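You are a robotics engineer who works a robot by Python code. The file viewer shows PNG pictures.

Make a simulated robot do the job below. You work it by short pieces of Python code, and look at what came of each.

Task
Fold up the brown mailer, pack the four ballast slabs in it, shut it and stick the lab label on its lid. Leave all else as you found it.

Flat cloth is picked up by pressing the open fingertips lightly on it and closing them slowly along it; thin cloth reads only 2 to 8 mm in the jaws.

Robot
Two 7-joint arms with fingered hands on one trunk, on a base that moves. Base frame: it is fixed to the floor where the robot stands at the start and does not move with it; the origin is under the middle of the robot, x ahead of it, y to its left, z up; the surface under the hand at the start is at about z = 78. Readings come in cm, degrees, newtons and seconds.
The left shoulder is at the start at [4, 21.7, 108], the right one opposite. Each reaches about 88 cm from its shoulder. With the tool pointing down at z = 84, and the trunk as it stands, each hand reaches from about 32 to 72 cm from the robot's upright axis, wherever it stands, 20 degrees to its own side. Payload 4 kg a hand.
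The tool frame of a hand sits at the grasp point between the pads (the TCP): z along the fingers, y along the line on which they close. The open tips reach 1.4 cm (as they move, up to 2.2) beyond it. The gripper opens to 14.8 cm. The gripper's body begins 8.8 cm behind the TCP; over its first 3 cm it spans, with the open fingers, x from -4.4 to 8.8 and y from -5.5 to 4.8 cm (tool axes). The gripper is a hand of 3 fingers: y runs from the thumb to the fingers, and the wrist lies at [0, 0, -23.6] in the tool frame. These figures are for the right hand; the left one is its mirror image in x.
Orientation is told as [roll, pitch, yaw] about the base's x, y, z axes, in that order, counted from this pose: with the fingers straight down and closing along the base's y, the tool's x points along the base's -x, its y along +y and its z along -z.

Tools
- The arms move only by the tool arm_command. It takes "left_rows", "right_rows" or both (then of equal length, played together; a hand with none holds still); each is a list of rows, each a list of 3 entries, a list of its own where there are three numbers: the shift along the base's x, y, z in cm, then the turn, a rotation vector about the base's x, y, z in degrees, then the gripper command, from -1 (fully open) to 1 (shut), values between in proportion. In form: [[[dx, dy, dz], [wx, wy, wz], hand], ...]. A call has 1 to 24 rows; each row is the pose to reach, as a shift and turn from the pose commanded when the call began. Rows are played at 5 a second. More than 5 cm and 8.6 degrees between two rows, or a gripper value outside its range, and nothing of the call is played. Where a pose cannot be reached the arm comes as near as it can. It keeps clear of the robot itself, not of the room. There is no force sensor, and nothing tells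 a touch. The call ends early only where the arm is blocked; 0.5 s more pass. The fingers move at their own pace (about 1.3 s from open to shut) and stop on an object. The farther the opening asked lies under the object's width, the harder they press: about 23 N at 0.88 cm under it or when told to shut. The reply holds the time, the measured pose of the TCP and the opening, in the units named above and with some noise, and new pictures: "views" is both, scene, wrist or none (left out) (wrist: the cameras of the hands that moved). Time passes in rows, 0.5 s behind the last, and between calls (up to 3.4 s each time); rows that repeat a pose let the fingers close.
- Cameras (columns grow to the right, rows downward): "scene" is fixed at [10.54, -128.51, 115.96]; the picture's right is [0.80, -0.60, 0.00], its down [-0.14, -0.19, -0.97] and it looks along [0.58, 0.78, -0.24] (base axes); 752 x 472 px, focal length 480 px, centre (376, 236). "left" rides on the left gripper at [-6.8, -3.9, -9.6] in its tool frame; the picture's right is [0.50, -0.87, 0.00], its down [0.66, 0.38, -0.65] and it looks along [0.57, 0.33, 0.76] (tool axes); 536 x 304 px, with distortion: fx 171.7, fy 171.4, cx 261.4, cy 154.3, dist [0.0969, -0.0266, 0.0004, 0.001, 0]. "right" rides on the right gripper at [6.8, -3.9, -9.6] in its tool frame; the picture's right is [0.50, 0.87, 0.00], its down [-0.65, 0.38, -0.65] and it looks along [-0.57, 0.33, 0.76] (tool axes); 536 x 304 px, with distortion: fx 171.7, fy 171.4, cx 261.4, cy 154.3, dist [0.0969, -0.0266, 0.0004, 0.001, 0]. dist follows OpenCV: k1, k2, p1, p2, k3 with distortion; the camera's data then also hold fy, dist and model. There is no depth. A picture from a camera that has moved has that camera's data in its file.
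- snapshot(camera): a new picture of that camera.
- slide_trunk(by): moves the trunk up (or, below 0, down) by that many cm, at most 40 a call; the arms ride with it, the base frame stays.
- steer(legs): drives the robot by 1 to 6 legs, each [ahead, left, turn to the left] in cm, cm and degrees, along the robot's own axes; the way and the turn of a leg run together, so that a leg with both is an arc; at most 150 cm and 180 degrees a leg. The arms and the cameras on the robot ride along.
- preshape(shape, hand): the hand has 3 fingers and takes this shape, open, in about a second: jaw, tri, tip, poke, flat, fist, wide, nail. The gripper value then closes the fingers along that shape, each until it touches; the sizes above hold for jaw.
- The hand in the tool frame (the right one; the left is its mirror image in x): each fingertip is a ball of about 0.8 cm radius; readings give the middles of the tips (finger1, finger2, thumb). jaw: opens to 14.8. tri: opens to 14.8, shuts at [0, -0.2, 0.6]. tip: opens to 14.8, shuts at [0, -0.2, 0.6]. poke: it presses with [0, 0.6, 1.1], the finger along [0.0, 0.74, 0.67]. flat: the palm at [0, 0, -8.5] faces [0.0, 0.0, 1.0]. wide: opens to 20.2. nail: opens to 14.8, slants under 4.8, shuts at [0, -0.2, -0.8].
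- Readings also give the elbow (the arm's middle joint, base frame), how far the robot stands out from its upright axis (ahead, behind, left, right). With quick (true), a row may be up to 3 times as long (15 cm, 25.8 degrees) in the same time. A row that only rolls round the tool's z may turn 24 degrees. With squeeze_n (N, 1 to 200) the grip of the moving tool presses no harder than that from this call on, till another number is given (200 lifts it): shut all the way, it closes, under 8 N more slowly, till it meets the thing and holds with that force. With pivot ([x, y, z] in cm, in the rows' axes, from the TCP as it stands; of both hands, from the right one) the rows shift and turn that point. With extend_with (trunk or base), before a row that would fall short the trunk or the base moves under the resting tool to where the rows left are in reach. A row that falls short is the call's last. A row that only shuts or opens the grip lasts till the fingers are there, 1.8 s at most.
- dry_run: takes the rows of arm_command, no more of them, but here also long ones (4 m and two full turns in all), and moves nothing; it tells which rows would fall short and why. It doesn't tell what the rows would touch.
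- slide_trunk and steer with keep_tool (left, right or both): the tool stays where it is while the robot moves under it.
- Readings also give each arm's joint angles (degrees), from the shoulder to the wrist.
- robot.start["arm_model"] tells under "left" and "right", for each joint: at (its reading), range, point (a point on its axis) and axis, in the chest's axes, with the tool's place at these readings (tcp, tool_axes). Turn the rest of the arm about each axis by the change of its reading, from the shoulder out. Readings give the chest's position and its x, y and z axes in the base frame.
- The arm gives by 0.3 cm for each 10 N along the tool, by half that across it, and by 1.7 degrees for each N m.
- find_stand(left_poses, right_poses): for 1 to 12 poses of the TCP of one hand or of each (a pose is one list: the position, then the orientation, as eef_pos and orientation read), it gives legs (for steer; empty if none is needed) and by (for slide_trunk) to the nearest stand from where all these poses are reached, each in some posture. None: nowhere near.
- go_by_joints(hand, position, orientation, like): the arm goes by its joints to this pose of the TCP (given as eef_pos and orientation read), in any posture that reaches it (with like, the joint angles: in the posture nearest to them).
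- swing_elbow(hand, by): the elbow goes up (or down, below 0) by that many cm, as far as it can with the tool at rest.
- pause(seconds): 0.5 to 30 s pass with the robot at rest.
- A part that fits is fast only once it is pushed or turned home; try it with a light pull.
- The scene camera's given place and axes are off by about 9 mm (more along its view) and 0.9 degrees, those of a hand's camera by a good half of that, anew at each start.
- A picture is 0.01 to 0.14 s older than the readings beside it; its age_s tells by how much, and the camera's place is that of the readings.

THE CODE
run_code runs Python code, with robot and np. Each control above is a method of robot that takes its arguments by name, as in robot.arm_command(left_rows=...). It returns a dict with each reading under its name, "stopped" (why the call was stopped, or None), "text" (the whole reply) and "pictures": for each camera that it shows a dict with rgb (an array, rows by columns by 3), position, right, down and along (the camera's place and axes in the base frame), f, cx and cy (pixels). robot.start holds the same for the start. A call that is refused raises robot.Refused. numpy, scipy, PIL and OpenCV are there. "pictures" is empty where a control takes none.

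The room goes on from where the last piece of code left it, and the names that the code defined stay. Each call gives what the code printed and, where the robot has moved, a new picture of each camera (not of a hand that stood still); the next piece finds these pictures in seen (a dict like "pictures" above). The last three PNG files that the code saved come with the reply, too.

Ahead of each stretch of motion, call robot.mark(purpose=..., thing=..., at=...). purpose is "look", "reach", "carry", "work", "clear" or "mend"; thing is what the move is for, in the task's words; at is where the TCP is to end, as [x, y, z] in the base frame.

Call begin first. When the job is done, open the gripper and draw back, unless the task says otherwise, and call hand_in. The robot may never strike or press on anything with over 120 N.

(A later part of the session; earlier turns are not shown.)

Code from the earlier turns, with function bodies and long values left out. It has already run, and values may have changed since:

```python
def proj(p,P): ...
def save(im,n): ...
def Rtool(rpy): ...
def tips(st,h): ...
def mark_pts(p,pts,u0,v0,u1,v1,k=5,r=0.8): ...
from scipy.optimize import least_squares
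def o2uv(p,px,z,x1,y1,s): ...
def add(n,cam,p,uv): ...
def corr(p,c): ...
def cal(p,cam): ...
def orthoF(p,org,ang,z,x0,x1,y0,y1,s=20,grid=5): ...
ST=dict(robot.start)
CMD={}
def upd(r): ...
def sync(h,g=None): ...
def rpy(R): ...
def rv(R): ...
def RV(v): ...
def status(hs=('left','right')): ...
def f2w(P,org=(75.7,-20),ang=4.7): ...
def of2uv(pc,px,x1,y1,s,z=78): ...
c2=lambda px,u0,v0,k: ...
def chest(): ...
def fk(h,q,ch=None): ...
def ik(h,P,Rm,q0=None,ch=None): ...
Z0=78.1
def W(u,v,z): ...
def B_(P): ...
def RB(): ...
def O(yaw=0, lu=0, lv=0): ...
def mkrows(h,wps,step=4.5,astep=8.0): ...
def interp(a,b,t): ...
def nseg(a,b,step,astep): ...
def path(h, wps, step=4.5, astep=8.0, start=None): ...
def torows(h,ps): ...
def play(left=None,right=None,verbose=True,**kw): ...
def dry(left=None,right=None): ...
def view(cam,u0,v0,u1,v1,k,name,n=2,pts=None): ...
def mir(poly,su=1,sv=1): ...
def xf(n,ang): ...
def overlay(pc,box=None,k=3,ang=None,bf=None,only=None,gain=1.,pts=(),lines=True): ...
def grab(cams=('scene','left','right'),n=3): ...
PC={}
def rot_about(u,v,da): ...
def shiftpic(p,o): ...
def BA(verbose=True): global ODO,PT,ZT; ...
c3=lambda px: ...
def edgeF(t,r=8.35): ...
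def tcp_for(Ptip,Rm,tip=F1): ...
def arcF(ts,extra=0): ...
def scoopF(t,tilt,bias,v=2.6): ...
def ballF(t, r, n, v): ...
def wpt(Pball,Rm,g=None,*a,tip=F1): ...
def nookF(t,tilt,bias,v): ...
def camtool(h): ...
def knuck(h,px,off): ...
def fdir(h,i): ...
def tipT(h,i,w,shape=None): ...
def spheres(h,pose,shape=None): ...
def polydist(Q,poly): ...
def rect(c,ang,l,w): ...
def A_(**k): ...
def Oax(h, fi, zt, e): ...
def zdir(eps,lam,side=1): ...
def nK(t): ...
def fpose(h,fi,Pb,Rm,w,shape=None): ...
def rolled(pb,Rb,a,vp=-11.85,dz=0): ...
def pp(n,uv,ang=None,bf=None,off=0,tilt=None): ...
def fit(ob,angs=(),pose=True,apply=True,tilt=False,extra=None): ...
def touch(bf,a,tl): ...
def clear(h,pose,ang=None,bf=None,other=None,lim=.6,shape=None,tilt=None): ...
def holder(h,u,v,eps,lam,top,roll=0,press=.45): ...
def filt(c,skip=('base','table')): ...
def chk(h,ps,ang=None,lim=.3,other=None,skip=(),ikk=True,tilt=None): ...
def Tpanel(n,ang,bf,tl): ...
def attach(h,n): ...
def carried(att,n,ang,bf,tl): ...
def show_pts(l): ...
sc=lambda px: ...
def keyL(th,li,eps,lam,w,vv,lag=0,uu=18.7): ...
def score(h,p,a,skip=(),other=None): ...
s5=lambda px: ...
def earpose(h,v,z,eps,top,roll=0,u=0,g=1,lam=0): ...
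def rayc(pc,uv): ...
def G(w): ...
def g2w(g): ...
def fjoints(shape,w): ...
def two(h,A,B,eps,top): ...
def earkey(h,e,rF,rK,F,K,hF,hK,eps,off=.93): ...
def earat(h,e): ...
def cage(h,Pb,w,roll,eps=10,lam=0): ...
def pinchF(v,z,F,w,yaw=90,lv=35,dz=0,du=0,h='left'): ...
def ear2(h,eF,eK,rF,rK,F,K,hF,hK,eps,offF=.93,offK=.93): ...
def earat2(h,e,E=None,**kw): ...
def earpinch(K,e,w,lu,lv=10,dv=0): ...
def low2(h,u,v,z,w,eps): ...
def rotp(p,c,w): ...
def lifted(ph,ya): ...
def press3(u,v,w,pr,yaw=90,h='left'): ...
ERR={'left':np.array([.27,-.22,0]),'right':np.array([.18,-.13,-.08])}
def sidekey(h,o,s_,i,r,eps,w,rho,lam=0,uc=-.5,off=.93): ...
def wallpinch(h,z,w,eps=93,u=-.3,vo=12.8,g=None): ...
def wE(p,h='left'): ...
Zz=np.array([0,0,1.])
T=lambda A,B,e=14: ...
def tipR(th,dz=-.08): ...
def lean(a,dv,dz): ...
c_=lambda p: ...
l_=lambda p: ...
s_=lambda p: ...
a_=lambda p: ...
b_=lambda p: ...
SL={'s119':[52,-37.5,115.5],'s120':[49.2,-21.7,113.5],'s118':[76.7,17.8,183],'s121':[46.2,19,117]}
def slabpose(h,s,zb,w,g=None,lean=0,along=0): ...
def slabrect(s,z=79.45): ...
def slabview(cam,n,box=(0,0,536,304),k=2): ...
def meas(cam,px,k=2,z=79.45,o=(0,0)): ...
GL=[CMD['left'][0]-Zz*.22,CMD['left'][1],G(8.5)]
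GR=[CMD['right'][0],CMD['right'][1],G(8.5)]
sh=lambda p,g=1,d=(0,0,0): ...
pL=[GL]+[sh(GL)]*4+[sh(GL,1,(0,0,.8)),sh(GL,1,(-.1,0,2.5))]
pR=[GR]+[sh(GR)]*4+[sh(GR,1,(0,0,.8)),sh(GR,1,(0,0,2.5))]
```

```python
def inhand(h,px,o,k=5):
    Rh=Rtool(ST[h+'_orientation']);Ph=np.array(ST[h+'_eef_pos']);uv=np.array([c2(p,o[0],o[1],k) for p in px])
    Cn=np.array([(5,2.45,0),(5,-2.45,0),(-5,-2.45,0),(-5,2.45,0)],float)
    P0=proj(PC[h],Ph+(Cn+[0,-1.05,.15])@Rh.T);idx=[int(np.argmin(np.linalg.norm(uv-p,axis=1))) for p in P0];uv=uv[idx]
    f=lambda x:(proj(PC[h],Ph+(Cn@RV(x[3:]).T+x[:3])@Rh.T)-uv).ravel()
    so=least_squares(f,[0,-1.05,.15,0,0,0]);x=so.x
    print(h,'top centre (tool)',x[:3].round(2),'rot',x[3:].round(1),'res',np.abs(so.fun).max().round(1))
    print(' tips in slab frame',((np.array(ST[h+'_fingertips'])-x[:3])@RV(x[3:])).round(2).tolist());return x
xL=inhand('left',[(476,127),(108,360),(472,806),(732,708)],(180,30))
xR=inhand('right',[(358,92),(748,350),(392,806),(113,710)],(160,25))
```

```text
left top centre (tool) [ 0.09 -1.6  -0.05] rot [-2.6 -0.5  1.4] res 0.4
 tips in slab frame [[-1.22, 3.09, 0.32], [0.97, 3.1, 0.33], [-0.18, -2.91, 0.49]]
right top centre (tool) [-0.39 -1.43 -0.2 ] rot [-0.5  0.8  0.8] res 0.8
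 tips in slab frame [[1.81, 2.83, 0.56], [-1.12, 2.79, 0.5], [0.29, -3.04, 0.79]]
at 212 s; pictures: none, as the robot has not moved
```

```python
ERR['left']=np.array([.22,-.2,0]);ERR['right']=np.array([.13,-.25,-.05])
def placepose(h,x,u,v,z,g=1):
    Rm=O(0 if h=='right' else 180)@RV([0,0,-x[5]]);off=Rm@np.array([x[0],x[1],0])
    return [W(u,v,z)-off+ERR[h],Rm,g]
PRa=placepose('right',xR,.5,-4.1,1.63);R0=CMD['right'];L0=CMD['left']
top=sh(PRa,1,(0,0,9.7))
pR=path('right',[(R0[0]+np.array([.3,.3,7.5]),interp(R0,top,.2)[1],1),(R0[0]*.75+top[0]*.25+Zz*7.2,interp(R0,top,.42)[1],1),top,(PRa[0]+Zz*2,None,None,3.5),(PRa[0]+Zz*.6,None,None),PRa],astep=8.4)
WL=[W(1,23,11.6),O(180),1]
pL=path('left',[(L0[0]+np.array([-1.5,-1.5,6]),None,1,2.5),WL+[2.0]])
print(len(pR),len(pL),[round(B_(p[0])[2],1) for p in pR],[round(B_(p[0])[0],1) for p in pR])
chk('right',pR,lim=.6,other=pL);chk('left',pL,lim=.8);dry(pL,pR)
```

```text
19 11 [np.float64(6.4), np.float64(8.9), np.float64(11.4), np.float64(11.9), np.float64(12.4), np.float64(12.9), np.float64(12.7), np.float64(12.5), np.float64(12.3), np.float64(12.1), np.float64(11.9), np.float64(11.7), np.float64(11.5), np.float64(11.3), np.float64(8.7), np.float64(6.1), np.float64(3.6), np.float64(2.2), np.float64(1.6)] [np.float64(-18.1), np.float64(-18.0), np.float64(-17.9), np.float64(-16.5), np.float64(-15.1), np.float64(-13.6), np.float64(-11.9), np.float64(-10.2), np.float64(-8.4), np.float64(-6.7), np.float64(-5.0), np.float64(-3.3), np.float64(-1.5), np.float64(0.2), np.float64(0.2), np.float64(0.2), np.float64(0.2), np.float64(0.2), np.float64(0.2)]
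17 {'f1tip/base': 0.5, 'f2tip/base': 0.5, 'thtip/base': 0.5} 
18 {'f1tip/base': -0.1, 'f2tip/base': -0.1, 'thtip/base': -0.1, 'f1tip/table': 0.2, 'f2tip/table': 0.2, 'thtip/table': 0.2} 
last q [  89.    15.1  -96.1   80.6 -120.9  100.5  125.4]
last q [ 104.7   34.7 -104.    84.2 -110.   103.8  103.5]
every row is in reach
left fingertips at the last pose, as now bent (base frame): [[65.8, 1.2, 89.6], [68.0, 1.3, 89.6], [66.6, 7.2, 89.1]]
right fingertips at the last pose, as now bent (base frame): [[66.7, -22.0, 79.5], [69.7, -21.7, 79.6], [68.6, -27.7, 79.2]]
at 212 s; pictures: scene
```

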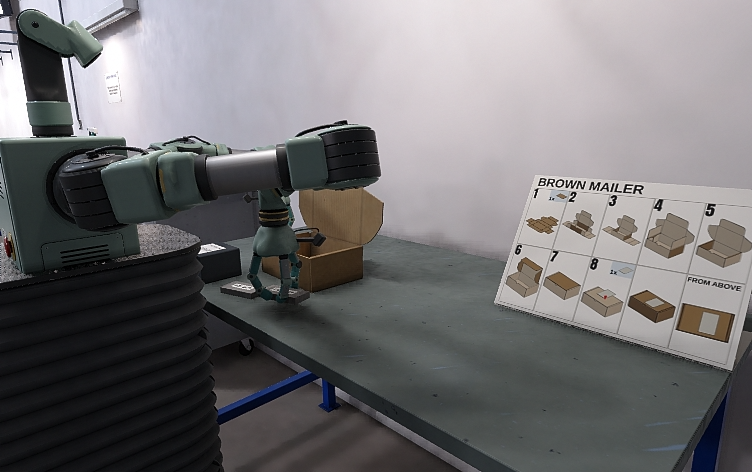

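```python
robot.mark(purpose='carry',thing='ballast slab 119',at=list(map(float,PRa[0])))
play(pL,pR)
grab()
print(B_(tips(ST,'right')))
save(overlay(PC['right'],(0,0,536,304),2,gain=1.8),'b.png');save(overlay(PC['left'],(0,0,536,304),2,gain=1.5),'a.png')
```

```text
left pos [67.09, 2.71, 89.77] err [-0.12  0.21  0.07] rerr [-0.1  0.3 -0.3] w 5.51 q [105.2, 35.6, -104.0, 85.9, -109.8, 104.0, 103.8] tips [[-1.34, 1.3, 0.1], [0.99, 1.46, 0.26], [-0.06, -4.52, 0.62]]
right pos [68.33, -23.18, 79.78] err [-0.06  0.25  0.1 ] rerr [-0.2 -0.2  0. ] w 5.63 q [89.1, 15.1, -95.4, 82.1, -122.0, 101.6, 126.5] tips [[1.39, 1.43, 0.31], [-1.69, 1.4, 0.17], [0.03, -4.6, 0.53]]
t 217.5 stopped None chest [14.67, -24.71, 107.25]
[[-1.24691439 -1.28027313  1.36016017]
 [ 1.83268178 -1.26509316  1.51101439]
 [ 0.20114336 -7.29062375  1.16595864]]
at 217 s; pictures: scene, right, left, b.png, a.png
```

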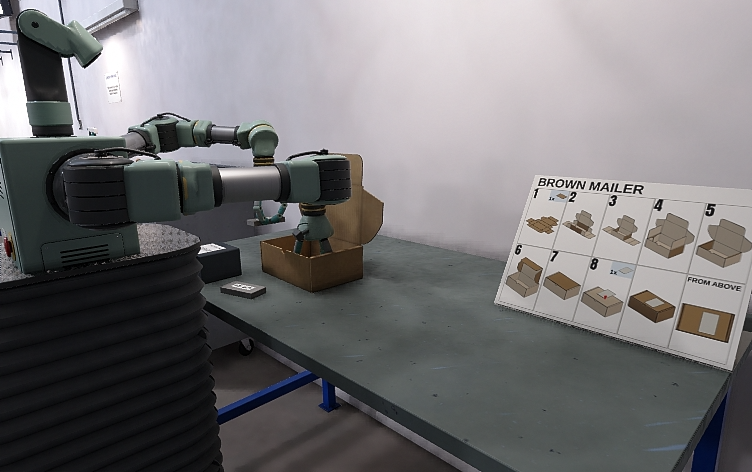

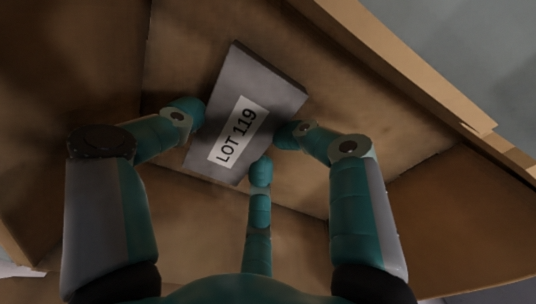

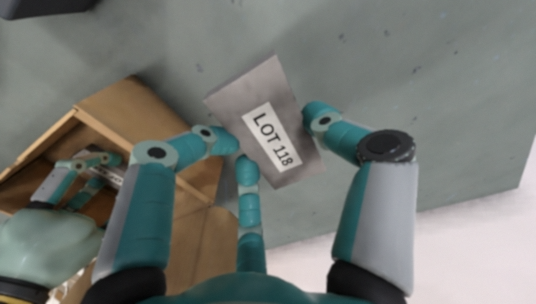

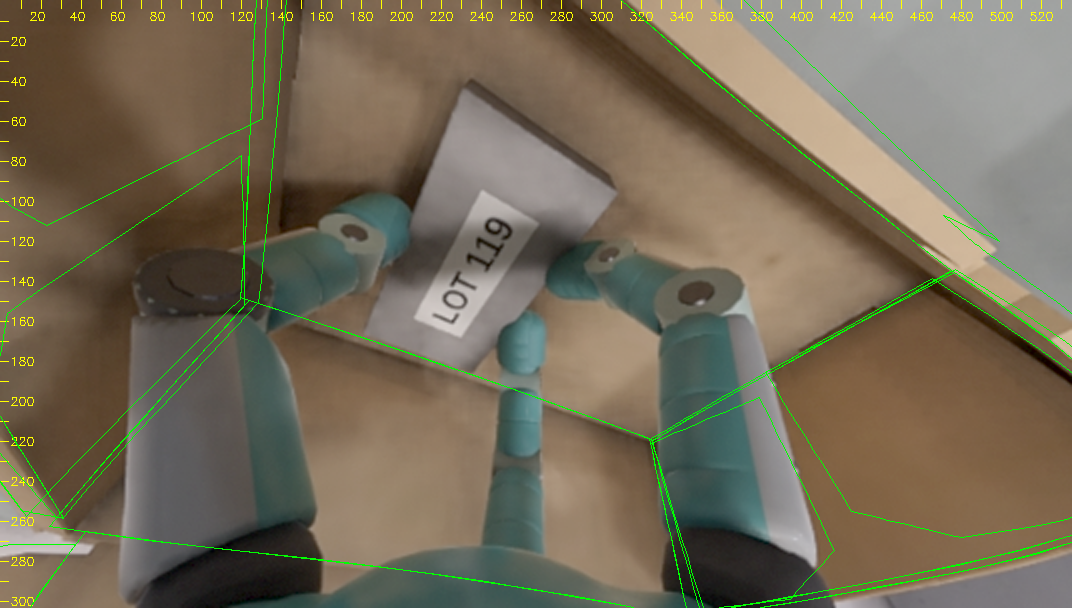

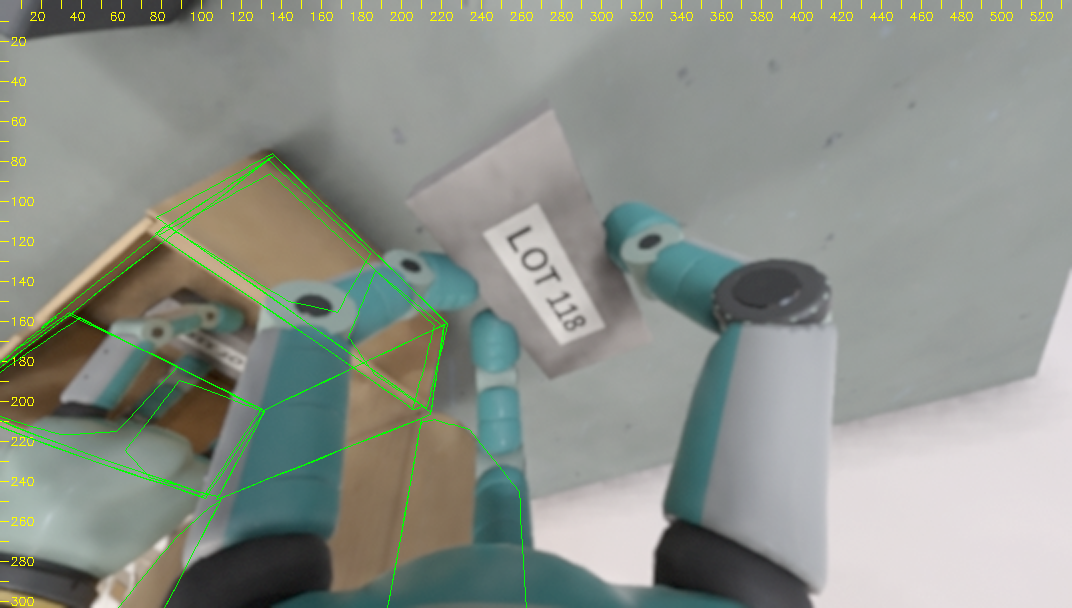

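```python
R0=CMD['right'];L0=CMD['left']
ERR['right']=np.array([.24,-.34,-.12])
HR=slabpose('right',SL['s120'],5.5,10.5)
r1=[R0[0]+Zz*9.4,interp(R0,HR,.05)[1],G(8.8)]
pR=[sh(R0,G(6.5),(0,0,-.1)),sh(R0,G(8.8),(0,0,-.05)),sh(R0,G(8.8),(0,0,.1))]
pR+=path('right',[(R0[0]+Zz*3,None,None),r1,(W(-14,-.6,11.6),interp(r1,HR,.68)[1],G(8.8)),(HR[0]+Zz*3.2,interp(r1,HR,.94)[1],HR[2]),HR],start=pR[-1],astep=8.4)
PLa=placepose('left',xL,.4,4.1,1.6)
pL=[L0]*7+path('left',[(PLa[0]+Zz*9.9,PLa[1],1,2.8),(PLa[0]+Zz*2,None,None,3.0),(PLa[0]+Zz*.6,None,None),PLa])
print(len(pR),len(pL))
chk('right',pR,lim=.5,other=pL);chk('left',pL,lim=.5);dry(pL,pR)
print(min(np.linalg.norm(a[0]-b[0]) for a,b in zip(pL,pR)))
```

```text
20 20
0 {'f1tip/base': -0.2, 'f2tip/base': -0.2, 'thtip/base': -0.2, 'f1tip/table': 0.1, 'f2tip/table': 0.1, 'thtip/table': 0.1} 
1 {'f1tip/base': -0.1, 'f2tip/base': -0.1, 'thtip/base': -0.1, 'f1tip/table': 0.1, 'f2tip/table': 0.1, 'thtip/table': 0.1} 
2 {'f1tip/base': 0.0, 'f2tip/base': 0.0, 'thtip/base': 0.0, 'f1tip/table': 0.3, 'f2tip/table': 0.3, 'thtip/table': 0.3} 
last q [  98.9   15.   -99.   123.9 -115.3   95.3   62.2]
19 {'f1tip/base': -0.0, 'f2tip/base': -0.0, 'thtip/base': -0.0, 'f1tip/table': 0.2, 'f2tip/table': 0.2, 'thtip/table': 0.2} 
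last q [  91.7    9.1 -100.9   75.3 -114.8   96.1  126.3]
every row is in reach
left fingertips at the last pose, as now bent (base frame): [[66.9, -19.4, 79.6], [69.2, -19.2, 79.5], [67.6, -13.4, 79.1]]
right fingertips at the last pose, as now bent (base frame): [[47.3, -24.0, 83.9], [46.1, -21.2, 84.0], [52.3, -20.4, 83.6]]
14.23663817307472
at 217 s; pictures: scene
```

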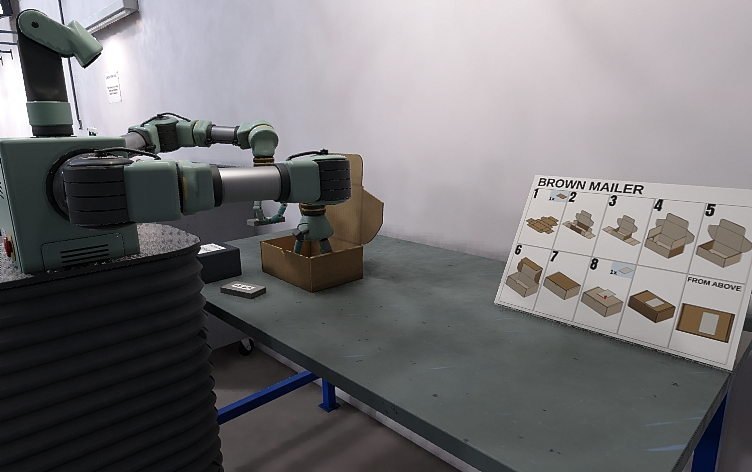

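```python
pL=[L0]*2+pL
robot.mark(purpose='carry',thing='ballast slab 118',at=list(map(float,PLa[0])))
play(pL,pR)
grab()
print(B_(tips(ST,'left')))
save(slabview('right','s120'),'b.png');save(overlay(PC['left'],(0,0,536,304),2,gain=1.5),'a.png')
```

```text
left pos [68.11, -18.16, 79.87] err [-0.23  0.04  0.17] rerr [-0.2 -0.1 -0. ] w 5.51 q [92.1, 10.1, -100.5, 77.4, -115.1, 96.3, 127.3] tips [[-1.38, 1.28, 0.27], [1.17, 1.39, 0.25], [-0.06, -4.52, 0.62]]
right pos [47.89, -22.34, 84.45] err [-0.33  0.01  0.37] rerr [-0.   0.1  0. ] w 10.33 q [99.5, 14.3, -98.4, 124.5, -114.9, 95.7, 63.2] tips [[5.14, 3.01, 0.57], [-5.21, 2.94, 0.58], [-0.04, -6.05, 0.65]]
t 223.0 stopped None chest [14.47, -24.88, 107.37]
[[-1.02381155  1.0206519   1.50206153]
 [ 1.52801487  0.97000434  1.52689594]
 [ 0.1617333   6.84851636  1.13412228]]
at 223 s; pictures: scene, right, left, b.png, a.png
```

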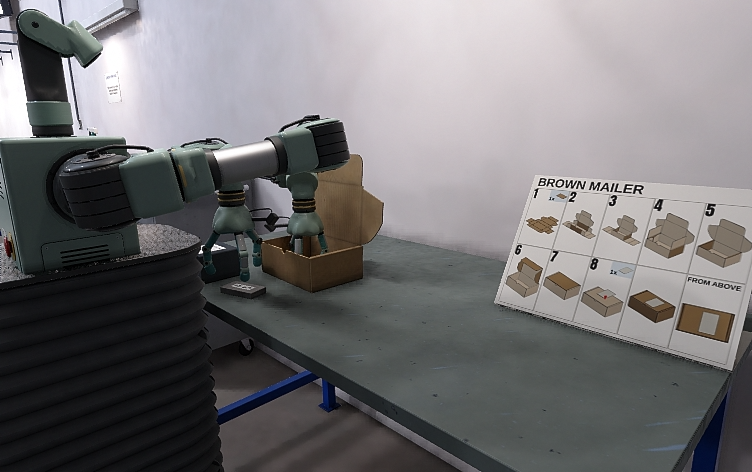

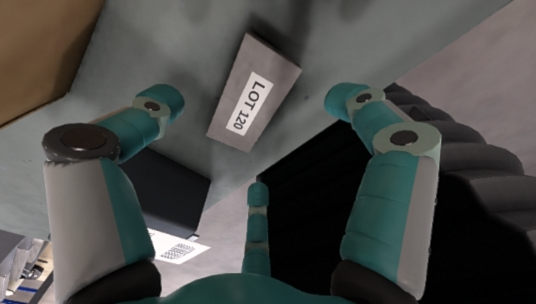

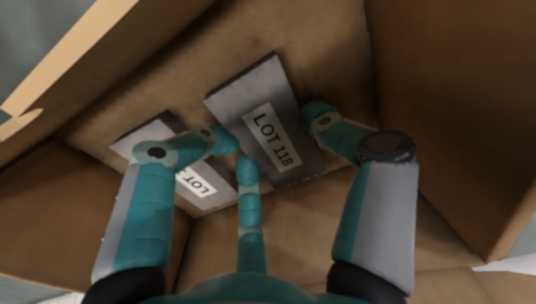

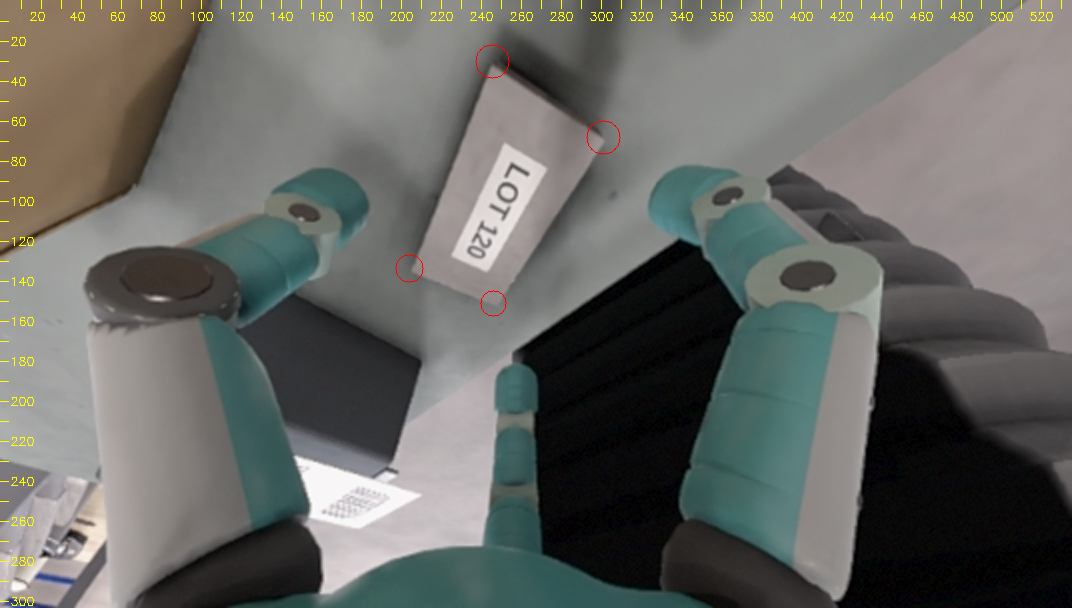

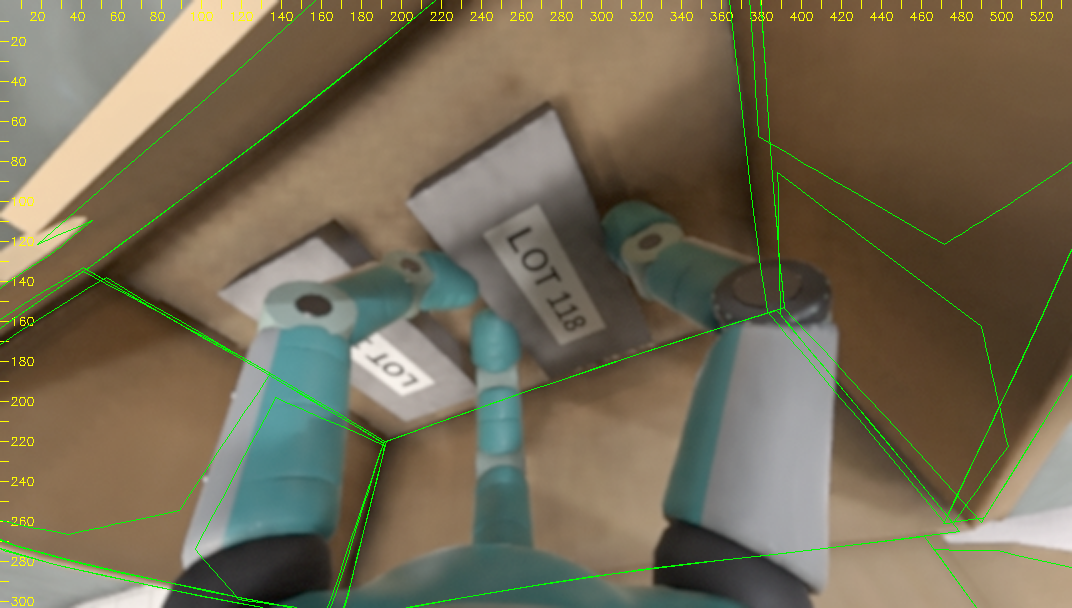

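```python
P=meas('right',[(493,66),(604,143),(497,305),(412,270)])
SL['s120']=[P.mean(0)[0],P.mean(0)[1],113.3]
ERR['right']=np.array([.26,-.15,-.22]);ERR['left']=np.array([.25,-.2,-.1])
R0=CMD['right'];L0=CMD['left']
GR=slabpose('right',SL['s120'],.9,10.5)
pR=path('right',[(GR[0]+Zz*2.5,GR[1],None),(GR[0]+Zz*.7,None,None),GR])
HL=slabpose('left',SL['s121'],6,10.5)
l1=[L0[0]+Zz*9.6,L0[1],G(8.8)]
pL=[sh(L0,G(6.5),(0,0,-.1)),sh(L0,G(8.8),(0,0,-.05)),sh(L0,G(8.8),(0,0,.1))]
pL+=path('left',[(L0[0]+Zz*3,None,None),l1,([61,1,Z0+12],interp(l1,HL,.4)[1],G(8.8)),(HL[0]+np.array([2,-2,4.2]),interp(l1,HL,.92)[1],HL[2]),HL],start=pL[-1],astep=8.4)
print(len(pL));chk('left',pL[3:],lim=1.0,other=pR);dry(pL,pR)
```

```text
centre [ 48.76 -21.59  79.45] sides [4.99 9.9  5.   9.96] ang 113.5
18
last q [ 116.    77.7 -118.4  123.4 -118.9  102.    33.6]
every row is in reach
left fingertips at the last pose, as now bent (base frame): [[43.5, 19.2, 84.4], [44.5, 17.0, 84.4], [49.3, 20.7, 84.0]]
right fingertips at the last pose, as now bent (base frame): [[47.2, -27.9, 78.9], [43.1, -18.4, 78.9], [53.5, -19.6, 78.9]]
at 223 s; pictures: scene
```

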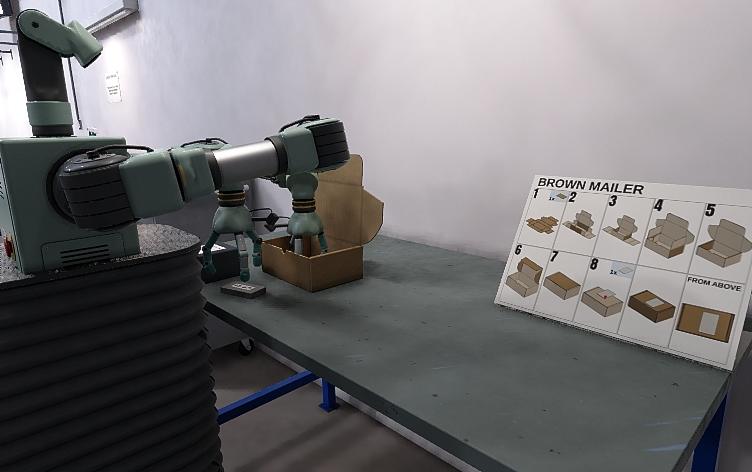

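```python
robot.mark(purpose='reach',thing='ballast slabs 120 and 121',at=list(map(float,HL[0])))
play(pL,pR)
grab()
print(tips(ST,'right')-[0,0,Z0])
save(slabview('right','s120'),'b.png');save(slabview('left','s121'),'a.png')
```

```text
left pos [45.12, 18.59, 84.61] err [-0.39  0.27  0.01] rerr [ 0.   0.1 -0.1] w 10.35 q [116.6, 79.0, -118.5, 124.5, -119.5, 103.0, 32.8] tips [[-5.22, 2.97, 0.58], [5.17, 3.02, 0.61], [0.04, -6.03, 0.56]]
right pos [47.91, -21.9, 79.67] err [-0.15  0.25  0.29] rerr [0.1 0.  0.1] w 10.33 q [94.2, 13.4, -103.1, 123.6, -121.1, 92.6, 65.0] tips [[5.14, 3.01, 0.57], [-5.21, 2.94, 0.58], [-0.04, -6.05, 0.65]]
t 227.2 stopped None chest [14.43, -24.71, 107.51]
[[ 47.18850053 -27.81175373   0.99102988]
 [ 43.14226201 -18.28519145   0.99909404]
 [ 53.44607904 -19.45950397   0.9200708 ]]
at 227 s; pictures: scene, right, left, b.png, a.png
```

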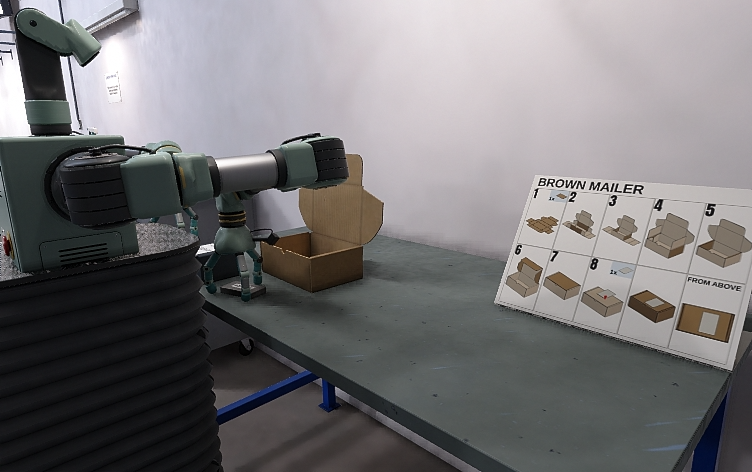

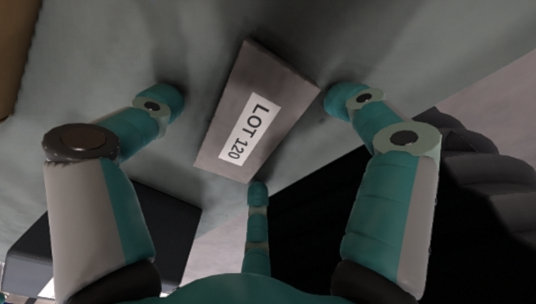

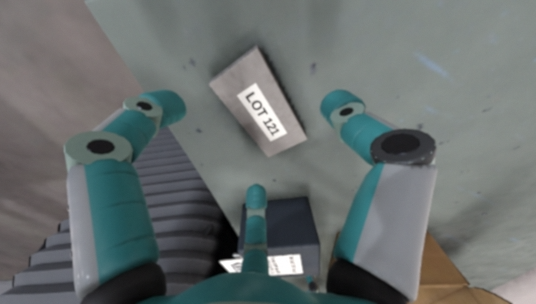

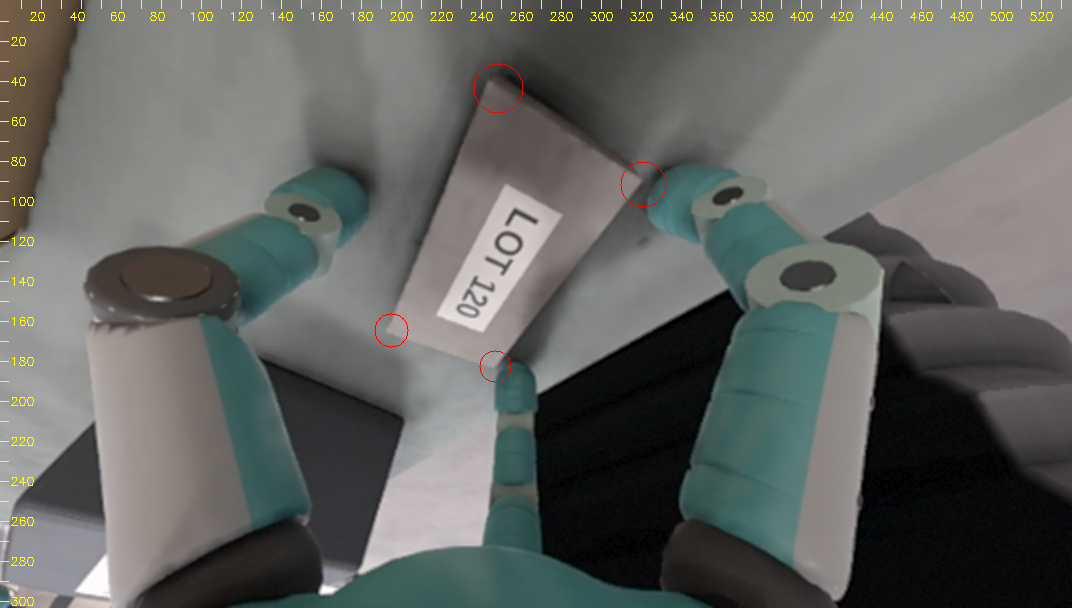

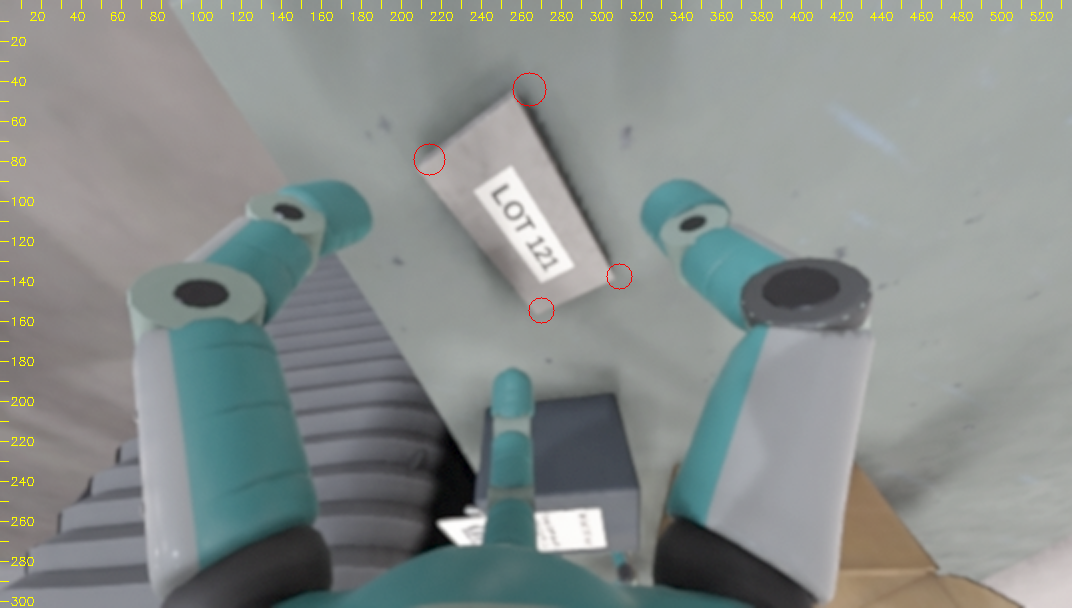

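```python
LABV=[dict(PC['left'])]
save(overlay(PC['left'],(200,185,340,290),7,gain=1.0,lines=False),'c.png')
P=meas('left',[(515,93),(417,168),(537,315),(615,277)])
d=P[3]-P[0]+P[2]-P[1];SL['s121']=[P.mean(0)[0],P.mean(0)[1],np.degrees(np.arctan2(d[1],d[0]))%180]
ERR['left']=np.array([.33,-.25,-.03])
GL=slabpose('left',SL['s121'],.86,10.5)
pL=path('left',[(GL[0]+Zz*2.8,GL[1],None),(GL[0]+Zz*.7,None,None),GL])
GR=[CMD['right'][0]-Zz*.12,CMD['right'][1],G(8.5)]
pR=[GR]+[sh(GR)]*4+[sh(GR,1,(0,0,.8)),sh(GR,1,(0,0,2.5))]
robot.mark(purpose='reach',thing='ballast slabs 120 and 121',at=list(map(float,GL[0])))
play(pL,pR)
grab()
print(tips(ST,'left')-[0,0,Z0])
save(slabview('left','s121'),'a.png');save(overlay(PC['right'],(160,25,330,205),5,gain=1.8,lines=False),'b.png')
```

```text
centre [45.8  18.79 79.45] sides [ 5.09 10.19  5.06 10.11] ang 118.8
left pos [44.96, 18.15, 79.7] err [-0.24  0.12  0.17] rerr [-0.1 -0.  -0.1] w 10.35 q [108.7, 78.7, -119.7, 125.2, -122.0, 94.0, 40.4] tips [[-5.22, 2.97, 0.58], [5.17, 3.02, 0.61], [0.04, -6.03, 0.56]]
right pos [47.95, -21.94, 81.93] err [-0.11  0.21  0.17] rerr [0.1 0.  0.1] w 3.52 q [96.5, 13.9, -100.9, 124.2, -118.4, 94.0, 64.1] tips [[2.15, 1.32, 0.6], [-2.17, 1.21, 0.66], [-0.07, -2.61, 0.64]]
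t 229.9 stopped None chest [14.44, -24.7, 107.51]
[[39.84859918 21.30154429  1.01089027]
 [44.79428156 12.16395242  0.99902428]
 [50.26886964 21.00980459  1.04007067]]
at 231 s; pictures: scene, right, left, c.png, a.png, b.png
```

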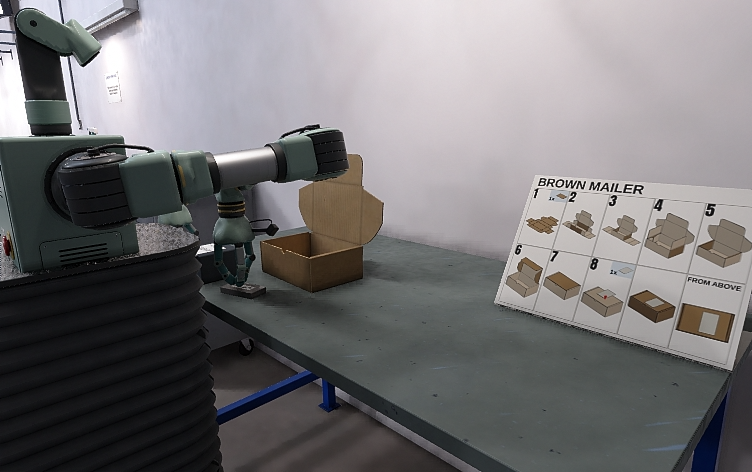

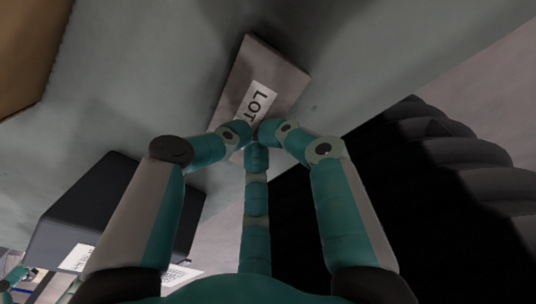

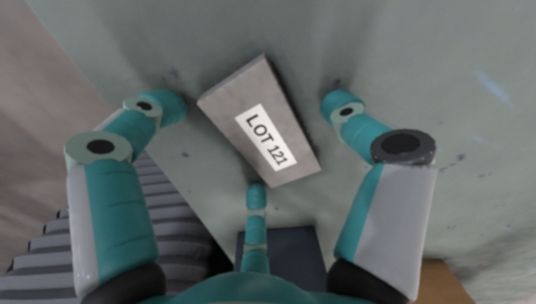

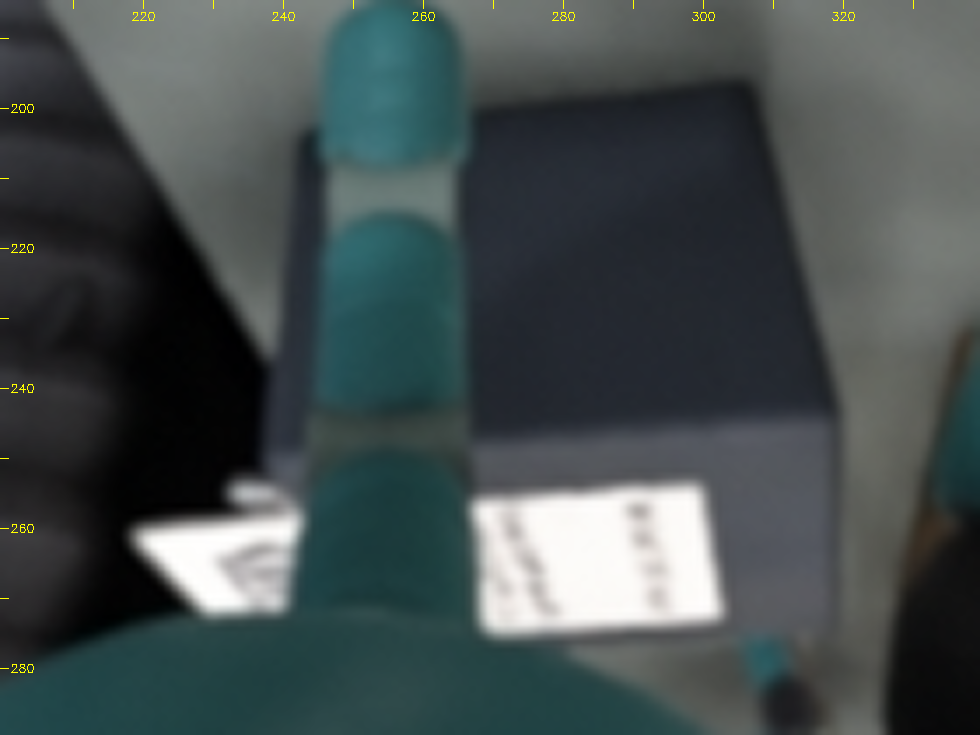

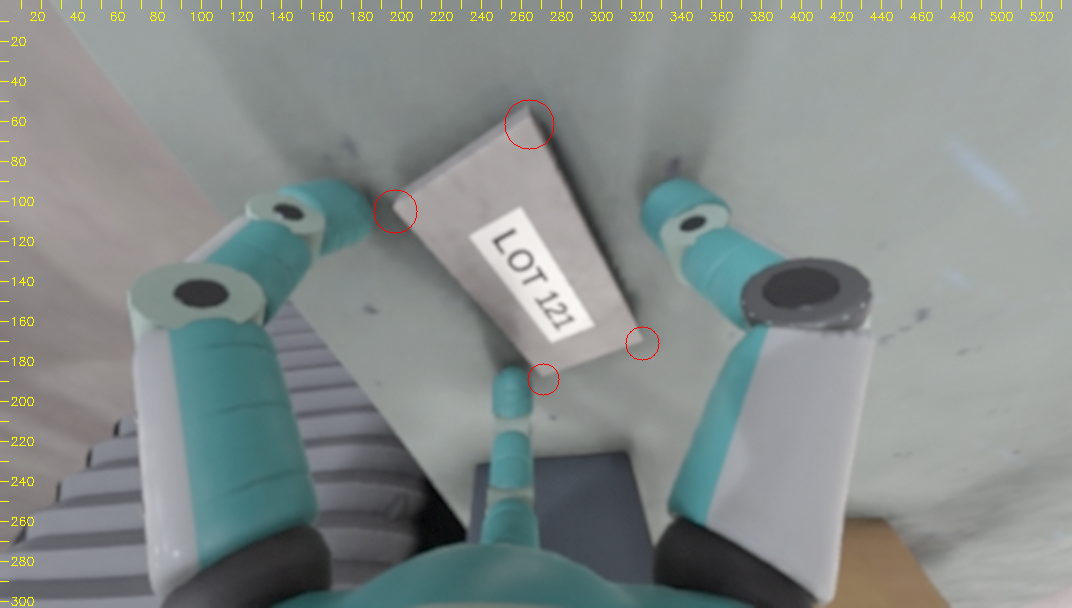

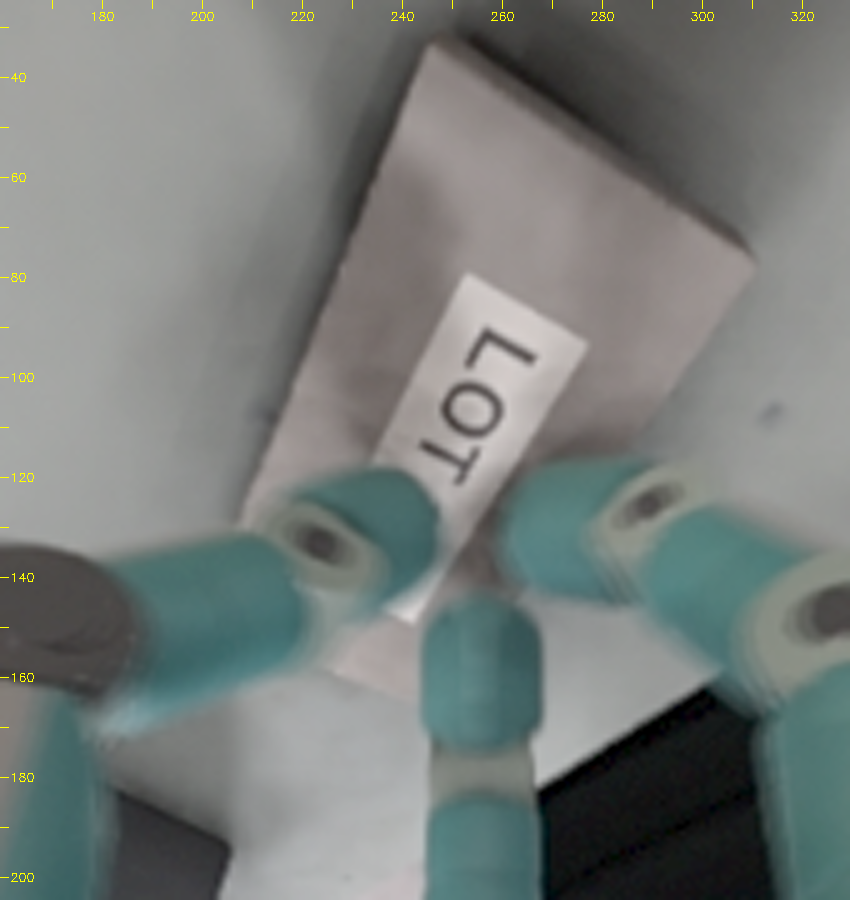

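```python
for p in [(432,42),(755,262)]:
    c,d=rayc(PC['right'],c2(p,160,25,5));print((c+d*(79.45-c[2])/d[2]).round(2))
print(slabrect(SL['s120']).round(2))
R0=CMD['right'];GR[2]=G(10.5)
robot.mark(purpose='mend',thing='ballast slab 120',at=list(map(float,GR[0])))
play(None,[sh(R0,G(10.5))],verbose=False)
play(None,[sh(GR,G(10.5),(0,0,.9)),sh(GR,G(10.5),(0,0,.03))])
grab(('right',))
print(tips(ST,'right')-[0,0,Z0]);save(slabview('right','s120'),'b.png')
```

```text
[ 53.2  -25.25  79.45]
[ 48.73 -27.19  79.45]
[[ 48.49 -27.15  79.45]
 [ 52.99 -25.21  79.45]
 [ 49.03 -16.03  79.45]
 [ 44.53 -17.96  79.45]]
right pos [47.88, -21.93, 79.39] err [-0.18  0.22  0.1 ] rerr [0.1 0.1 0.1] w 10.46 q [94.0, 13.4, -103.2, 123.5, -121.3, 92.6, 65.0] tips [[5.22, 3.02, 0.59], [-5.17, 2.97, 0.64], [-0.01, -6.06, 0.65]]
t 233.0 stopped None chest [14.45, -24.7, 107.51]
[[ 47.18014372 -27.91952901   0.69616207]
 [ 43.09955628 -18.36417003   0.66420891]
 [ 53.43611405 -19.51350237   0.62944276]]
at 233 s; pictures: scene, right, b.png
```

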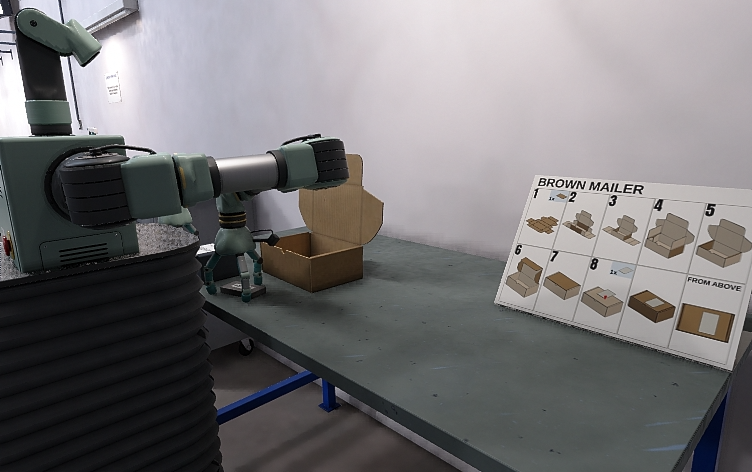

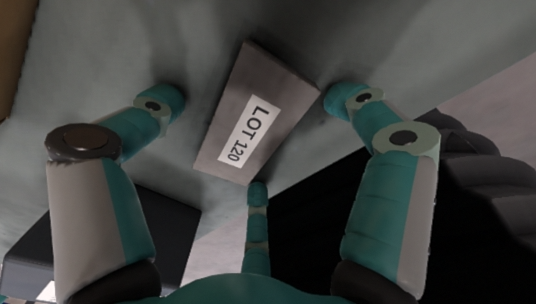

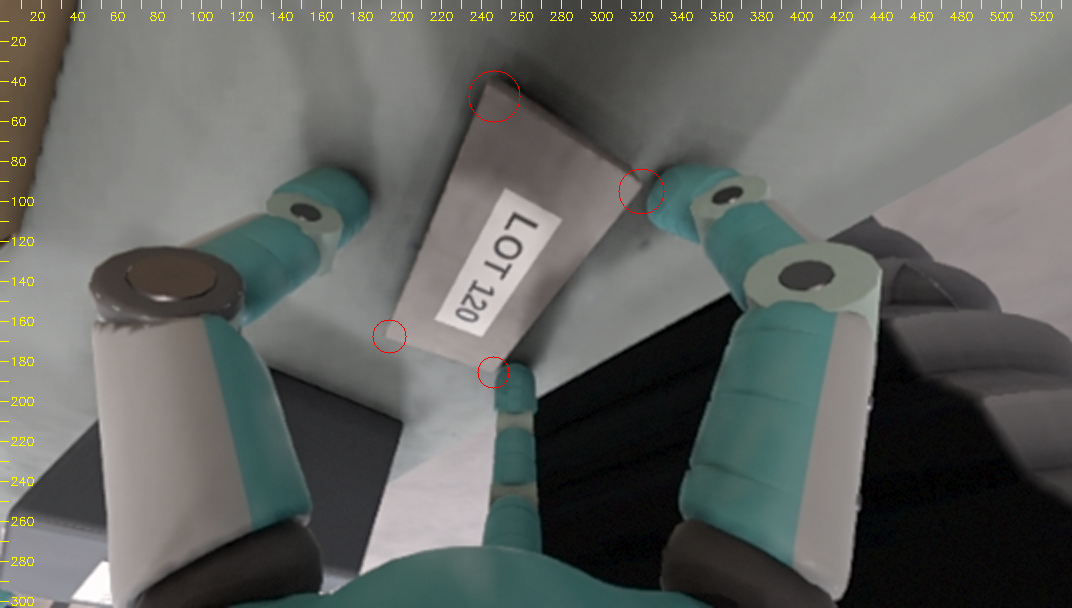

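```python
GR=sh(CMD['right'],G(9),(0,0,.1));GL=sh(CMD['left'],G(9),(0,0,-.17))
robot.mark(purpose='reach',thing='ballast slabs 120 and 121',at=list(map(float,GL[0])))
play([GL,sh(GL)],[GR,sh(GR)])
print(tips(ST,'right')-[0,0,Z0],tips(ST,'left')-[0,0,Z0])
```

```text
left pos [44.89, 18.26, 79.53] err [-0.31  0.23  0.17] rerr [ 0.2  0.1 -0.2] w 6.79 q [108.2, 78.4, -119.8, 124.8, -122.1, 93.6, 40.5] tips [[-3.35, 1.99, 0.61], [3.62, 2.13, 0.62], [0.01, -4.5, 0.61]]
right pos [47.95, -22.05, 79.44] err [-0.11  0.1   0.05] rerr [0.1 0.2 0.2] w 6.46 q [93.9, 13.6, -103.2, 123.7, -121.4, 92.5, 64.9] tips [[3.31, 2.07, 0.46], [-2.98, 1.87, 0.44], [0.04, -4.31, 0.51]]
t 235.5 stopped None chest [14.39, -24.71, 107.51]
[[ 47.37016841 -25.90971885   0.87206225]
 [ 45.04552315 -20.06174542   0.91366924]
 [ 51.91693614 -20.36677459   0.82234194]] [[41.53818665 20.25049774  0.8316974 ]
 [44.75171424 14.06400747  0.79736762]
 [48.844691   20.40720307  0.81996881]]
at 235 s; pictures: scene, right, left
```

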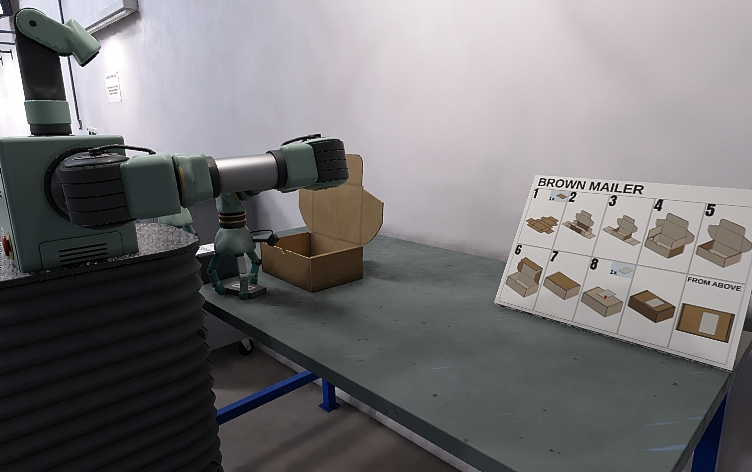

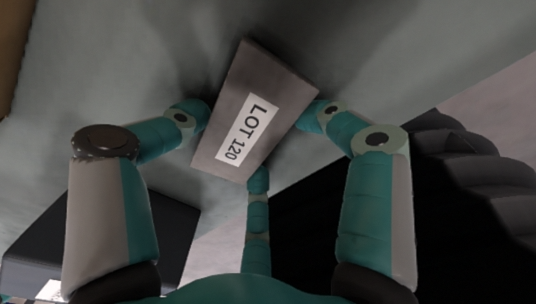

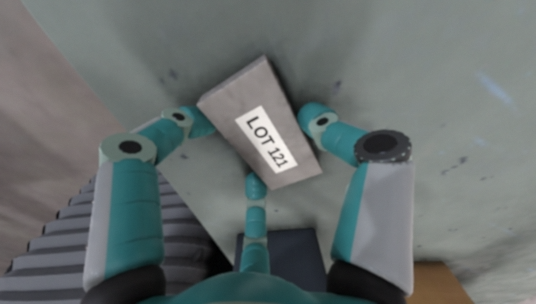

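```python
robot.mark(purpose='carry',thing='ballast slabs 120 and 121',at=list(map(float,GR[0]+Zz*2.5)))
play([sh(GL),sh(GL,1,(0,0,.6)),sh(GL,1,(0,0,2.5))],[sh(GR),sh(GR,1,(0,0,.6)),sh(GR,1,(0,0,2.5))])
grab()
save(overlay(PC['left'],(180,30,350,210),5,gain=1.5,lines=False),'a.png');save(overlay(PC['right'],(160,25,330,205),5,gain=1.8,lines=False),'b.png')
```

```text
left pos [44.78, 18.3, 81.97] err [-0.42  0.27  0.11] rerr [ 0.   0.  -0.2] w 5.43 q [113.9, 79.2, -120.7, 125.8, -120.7, 97.9, 38.3] tips [[-1.12, 1.85, 0.07], [1.28, 1.74, 0.07], [-0.02, -4.29, 0.58]]
right pos [47.79, -22.01, 82.03] err [-0.27  0.14  0.14] rerr [0.1 0.1 0.1] w 5.47 q [96.5, 13.9, -100.8, 124.3, -118.4, 94.1, 64.1] tips [[1.23, 1.84, 0.07], [-1.19, 1.84, 0.04], [0.04, -4.14, 0.57]]
t 236.7 stopped None chest [14.44, -24.7, 107.53]
at 237 s; pictures: scene, right, left, a.png, b.png
```

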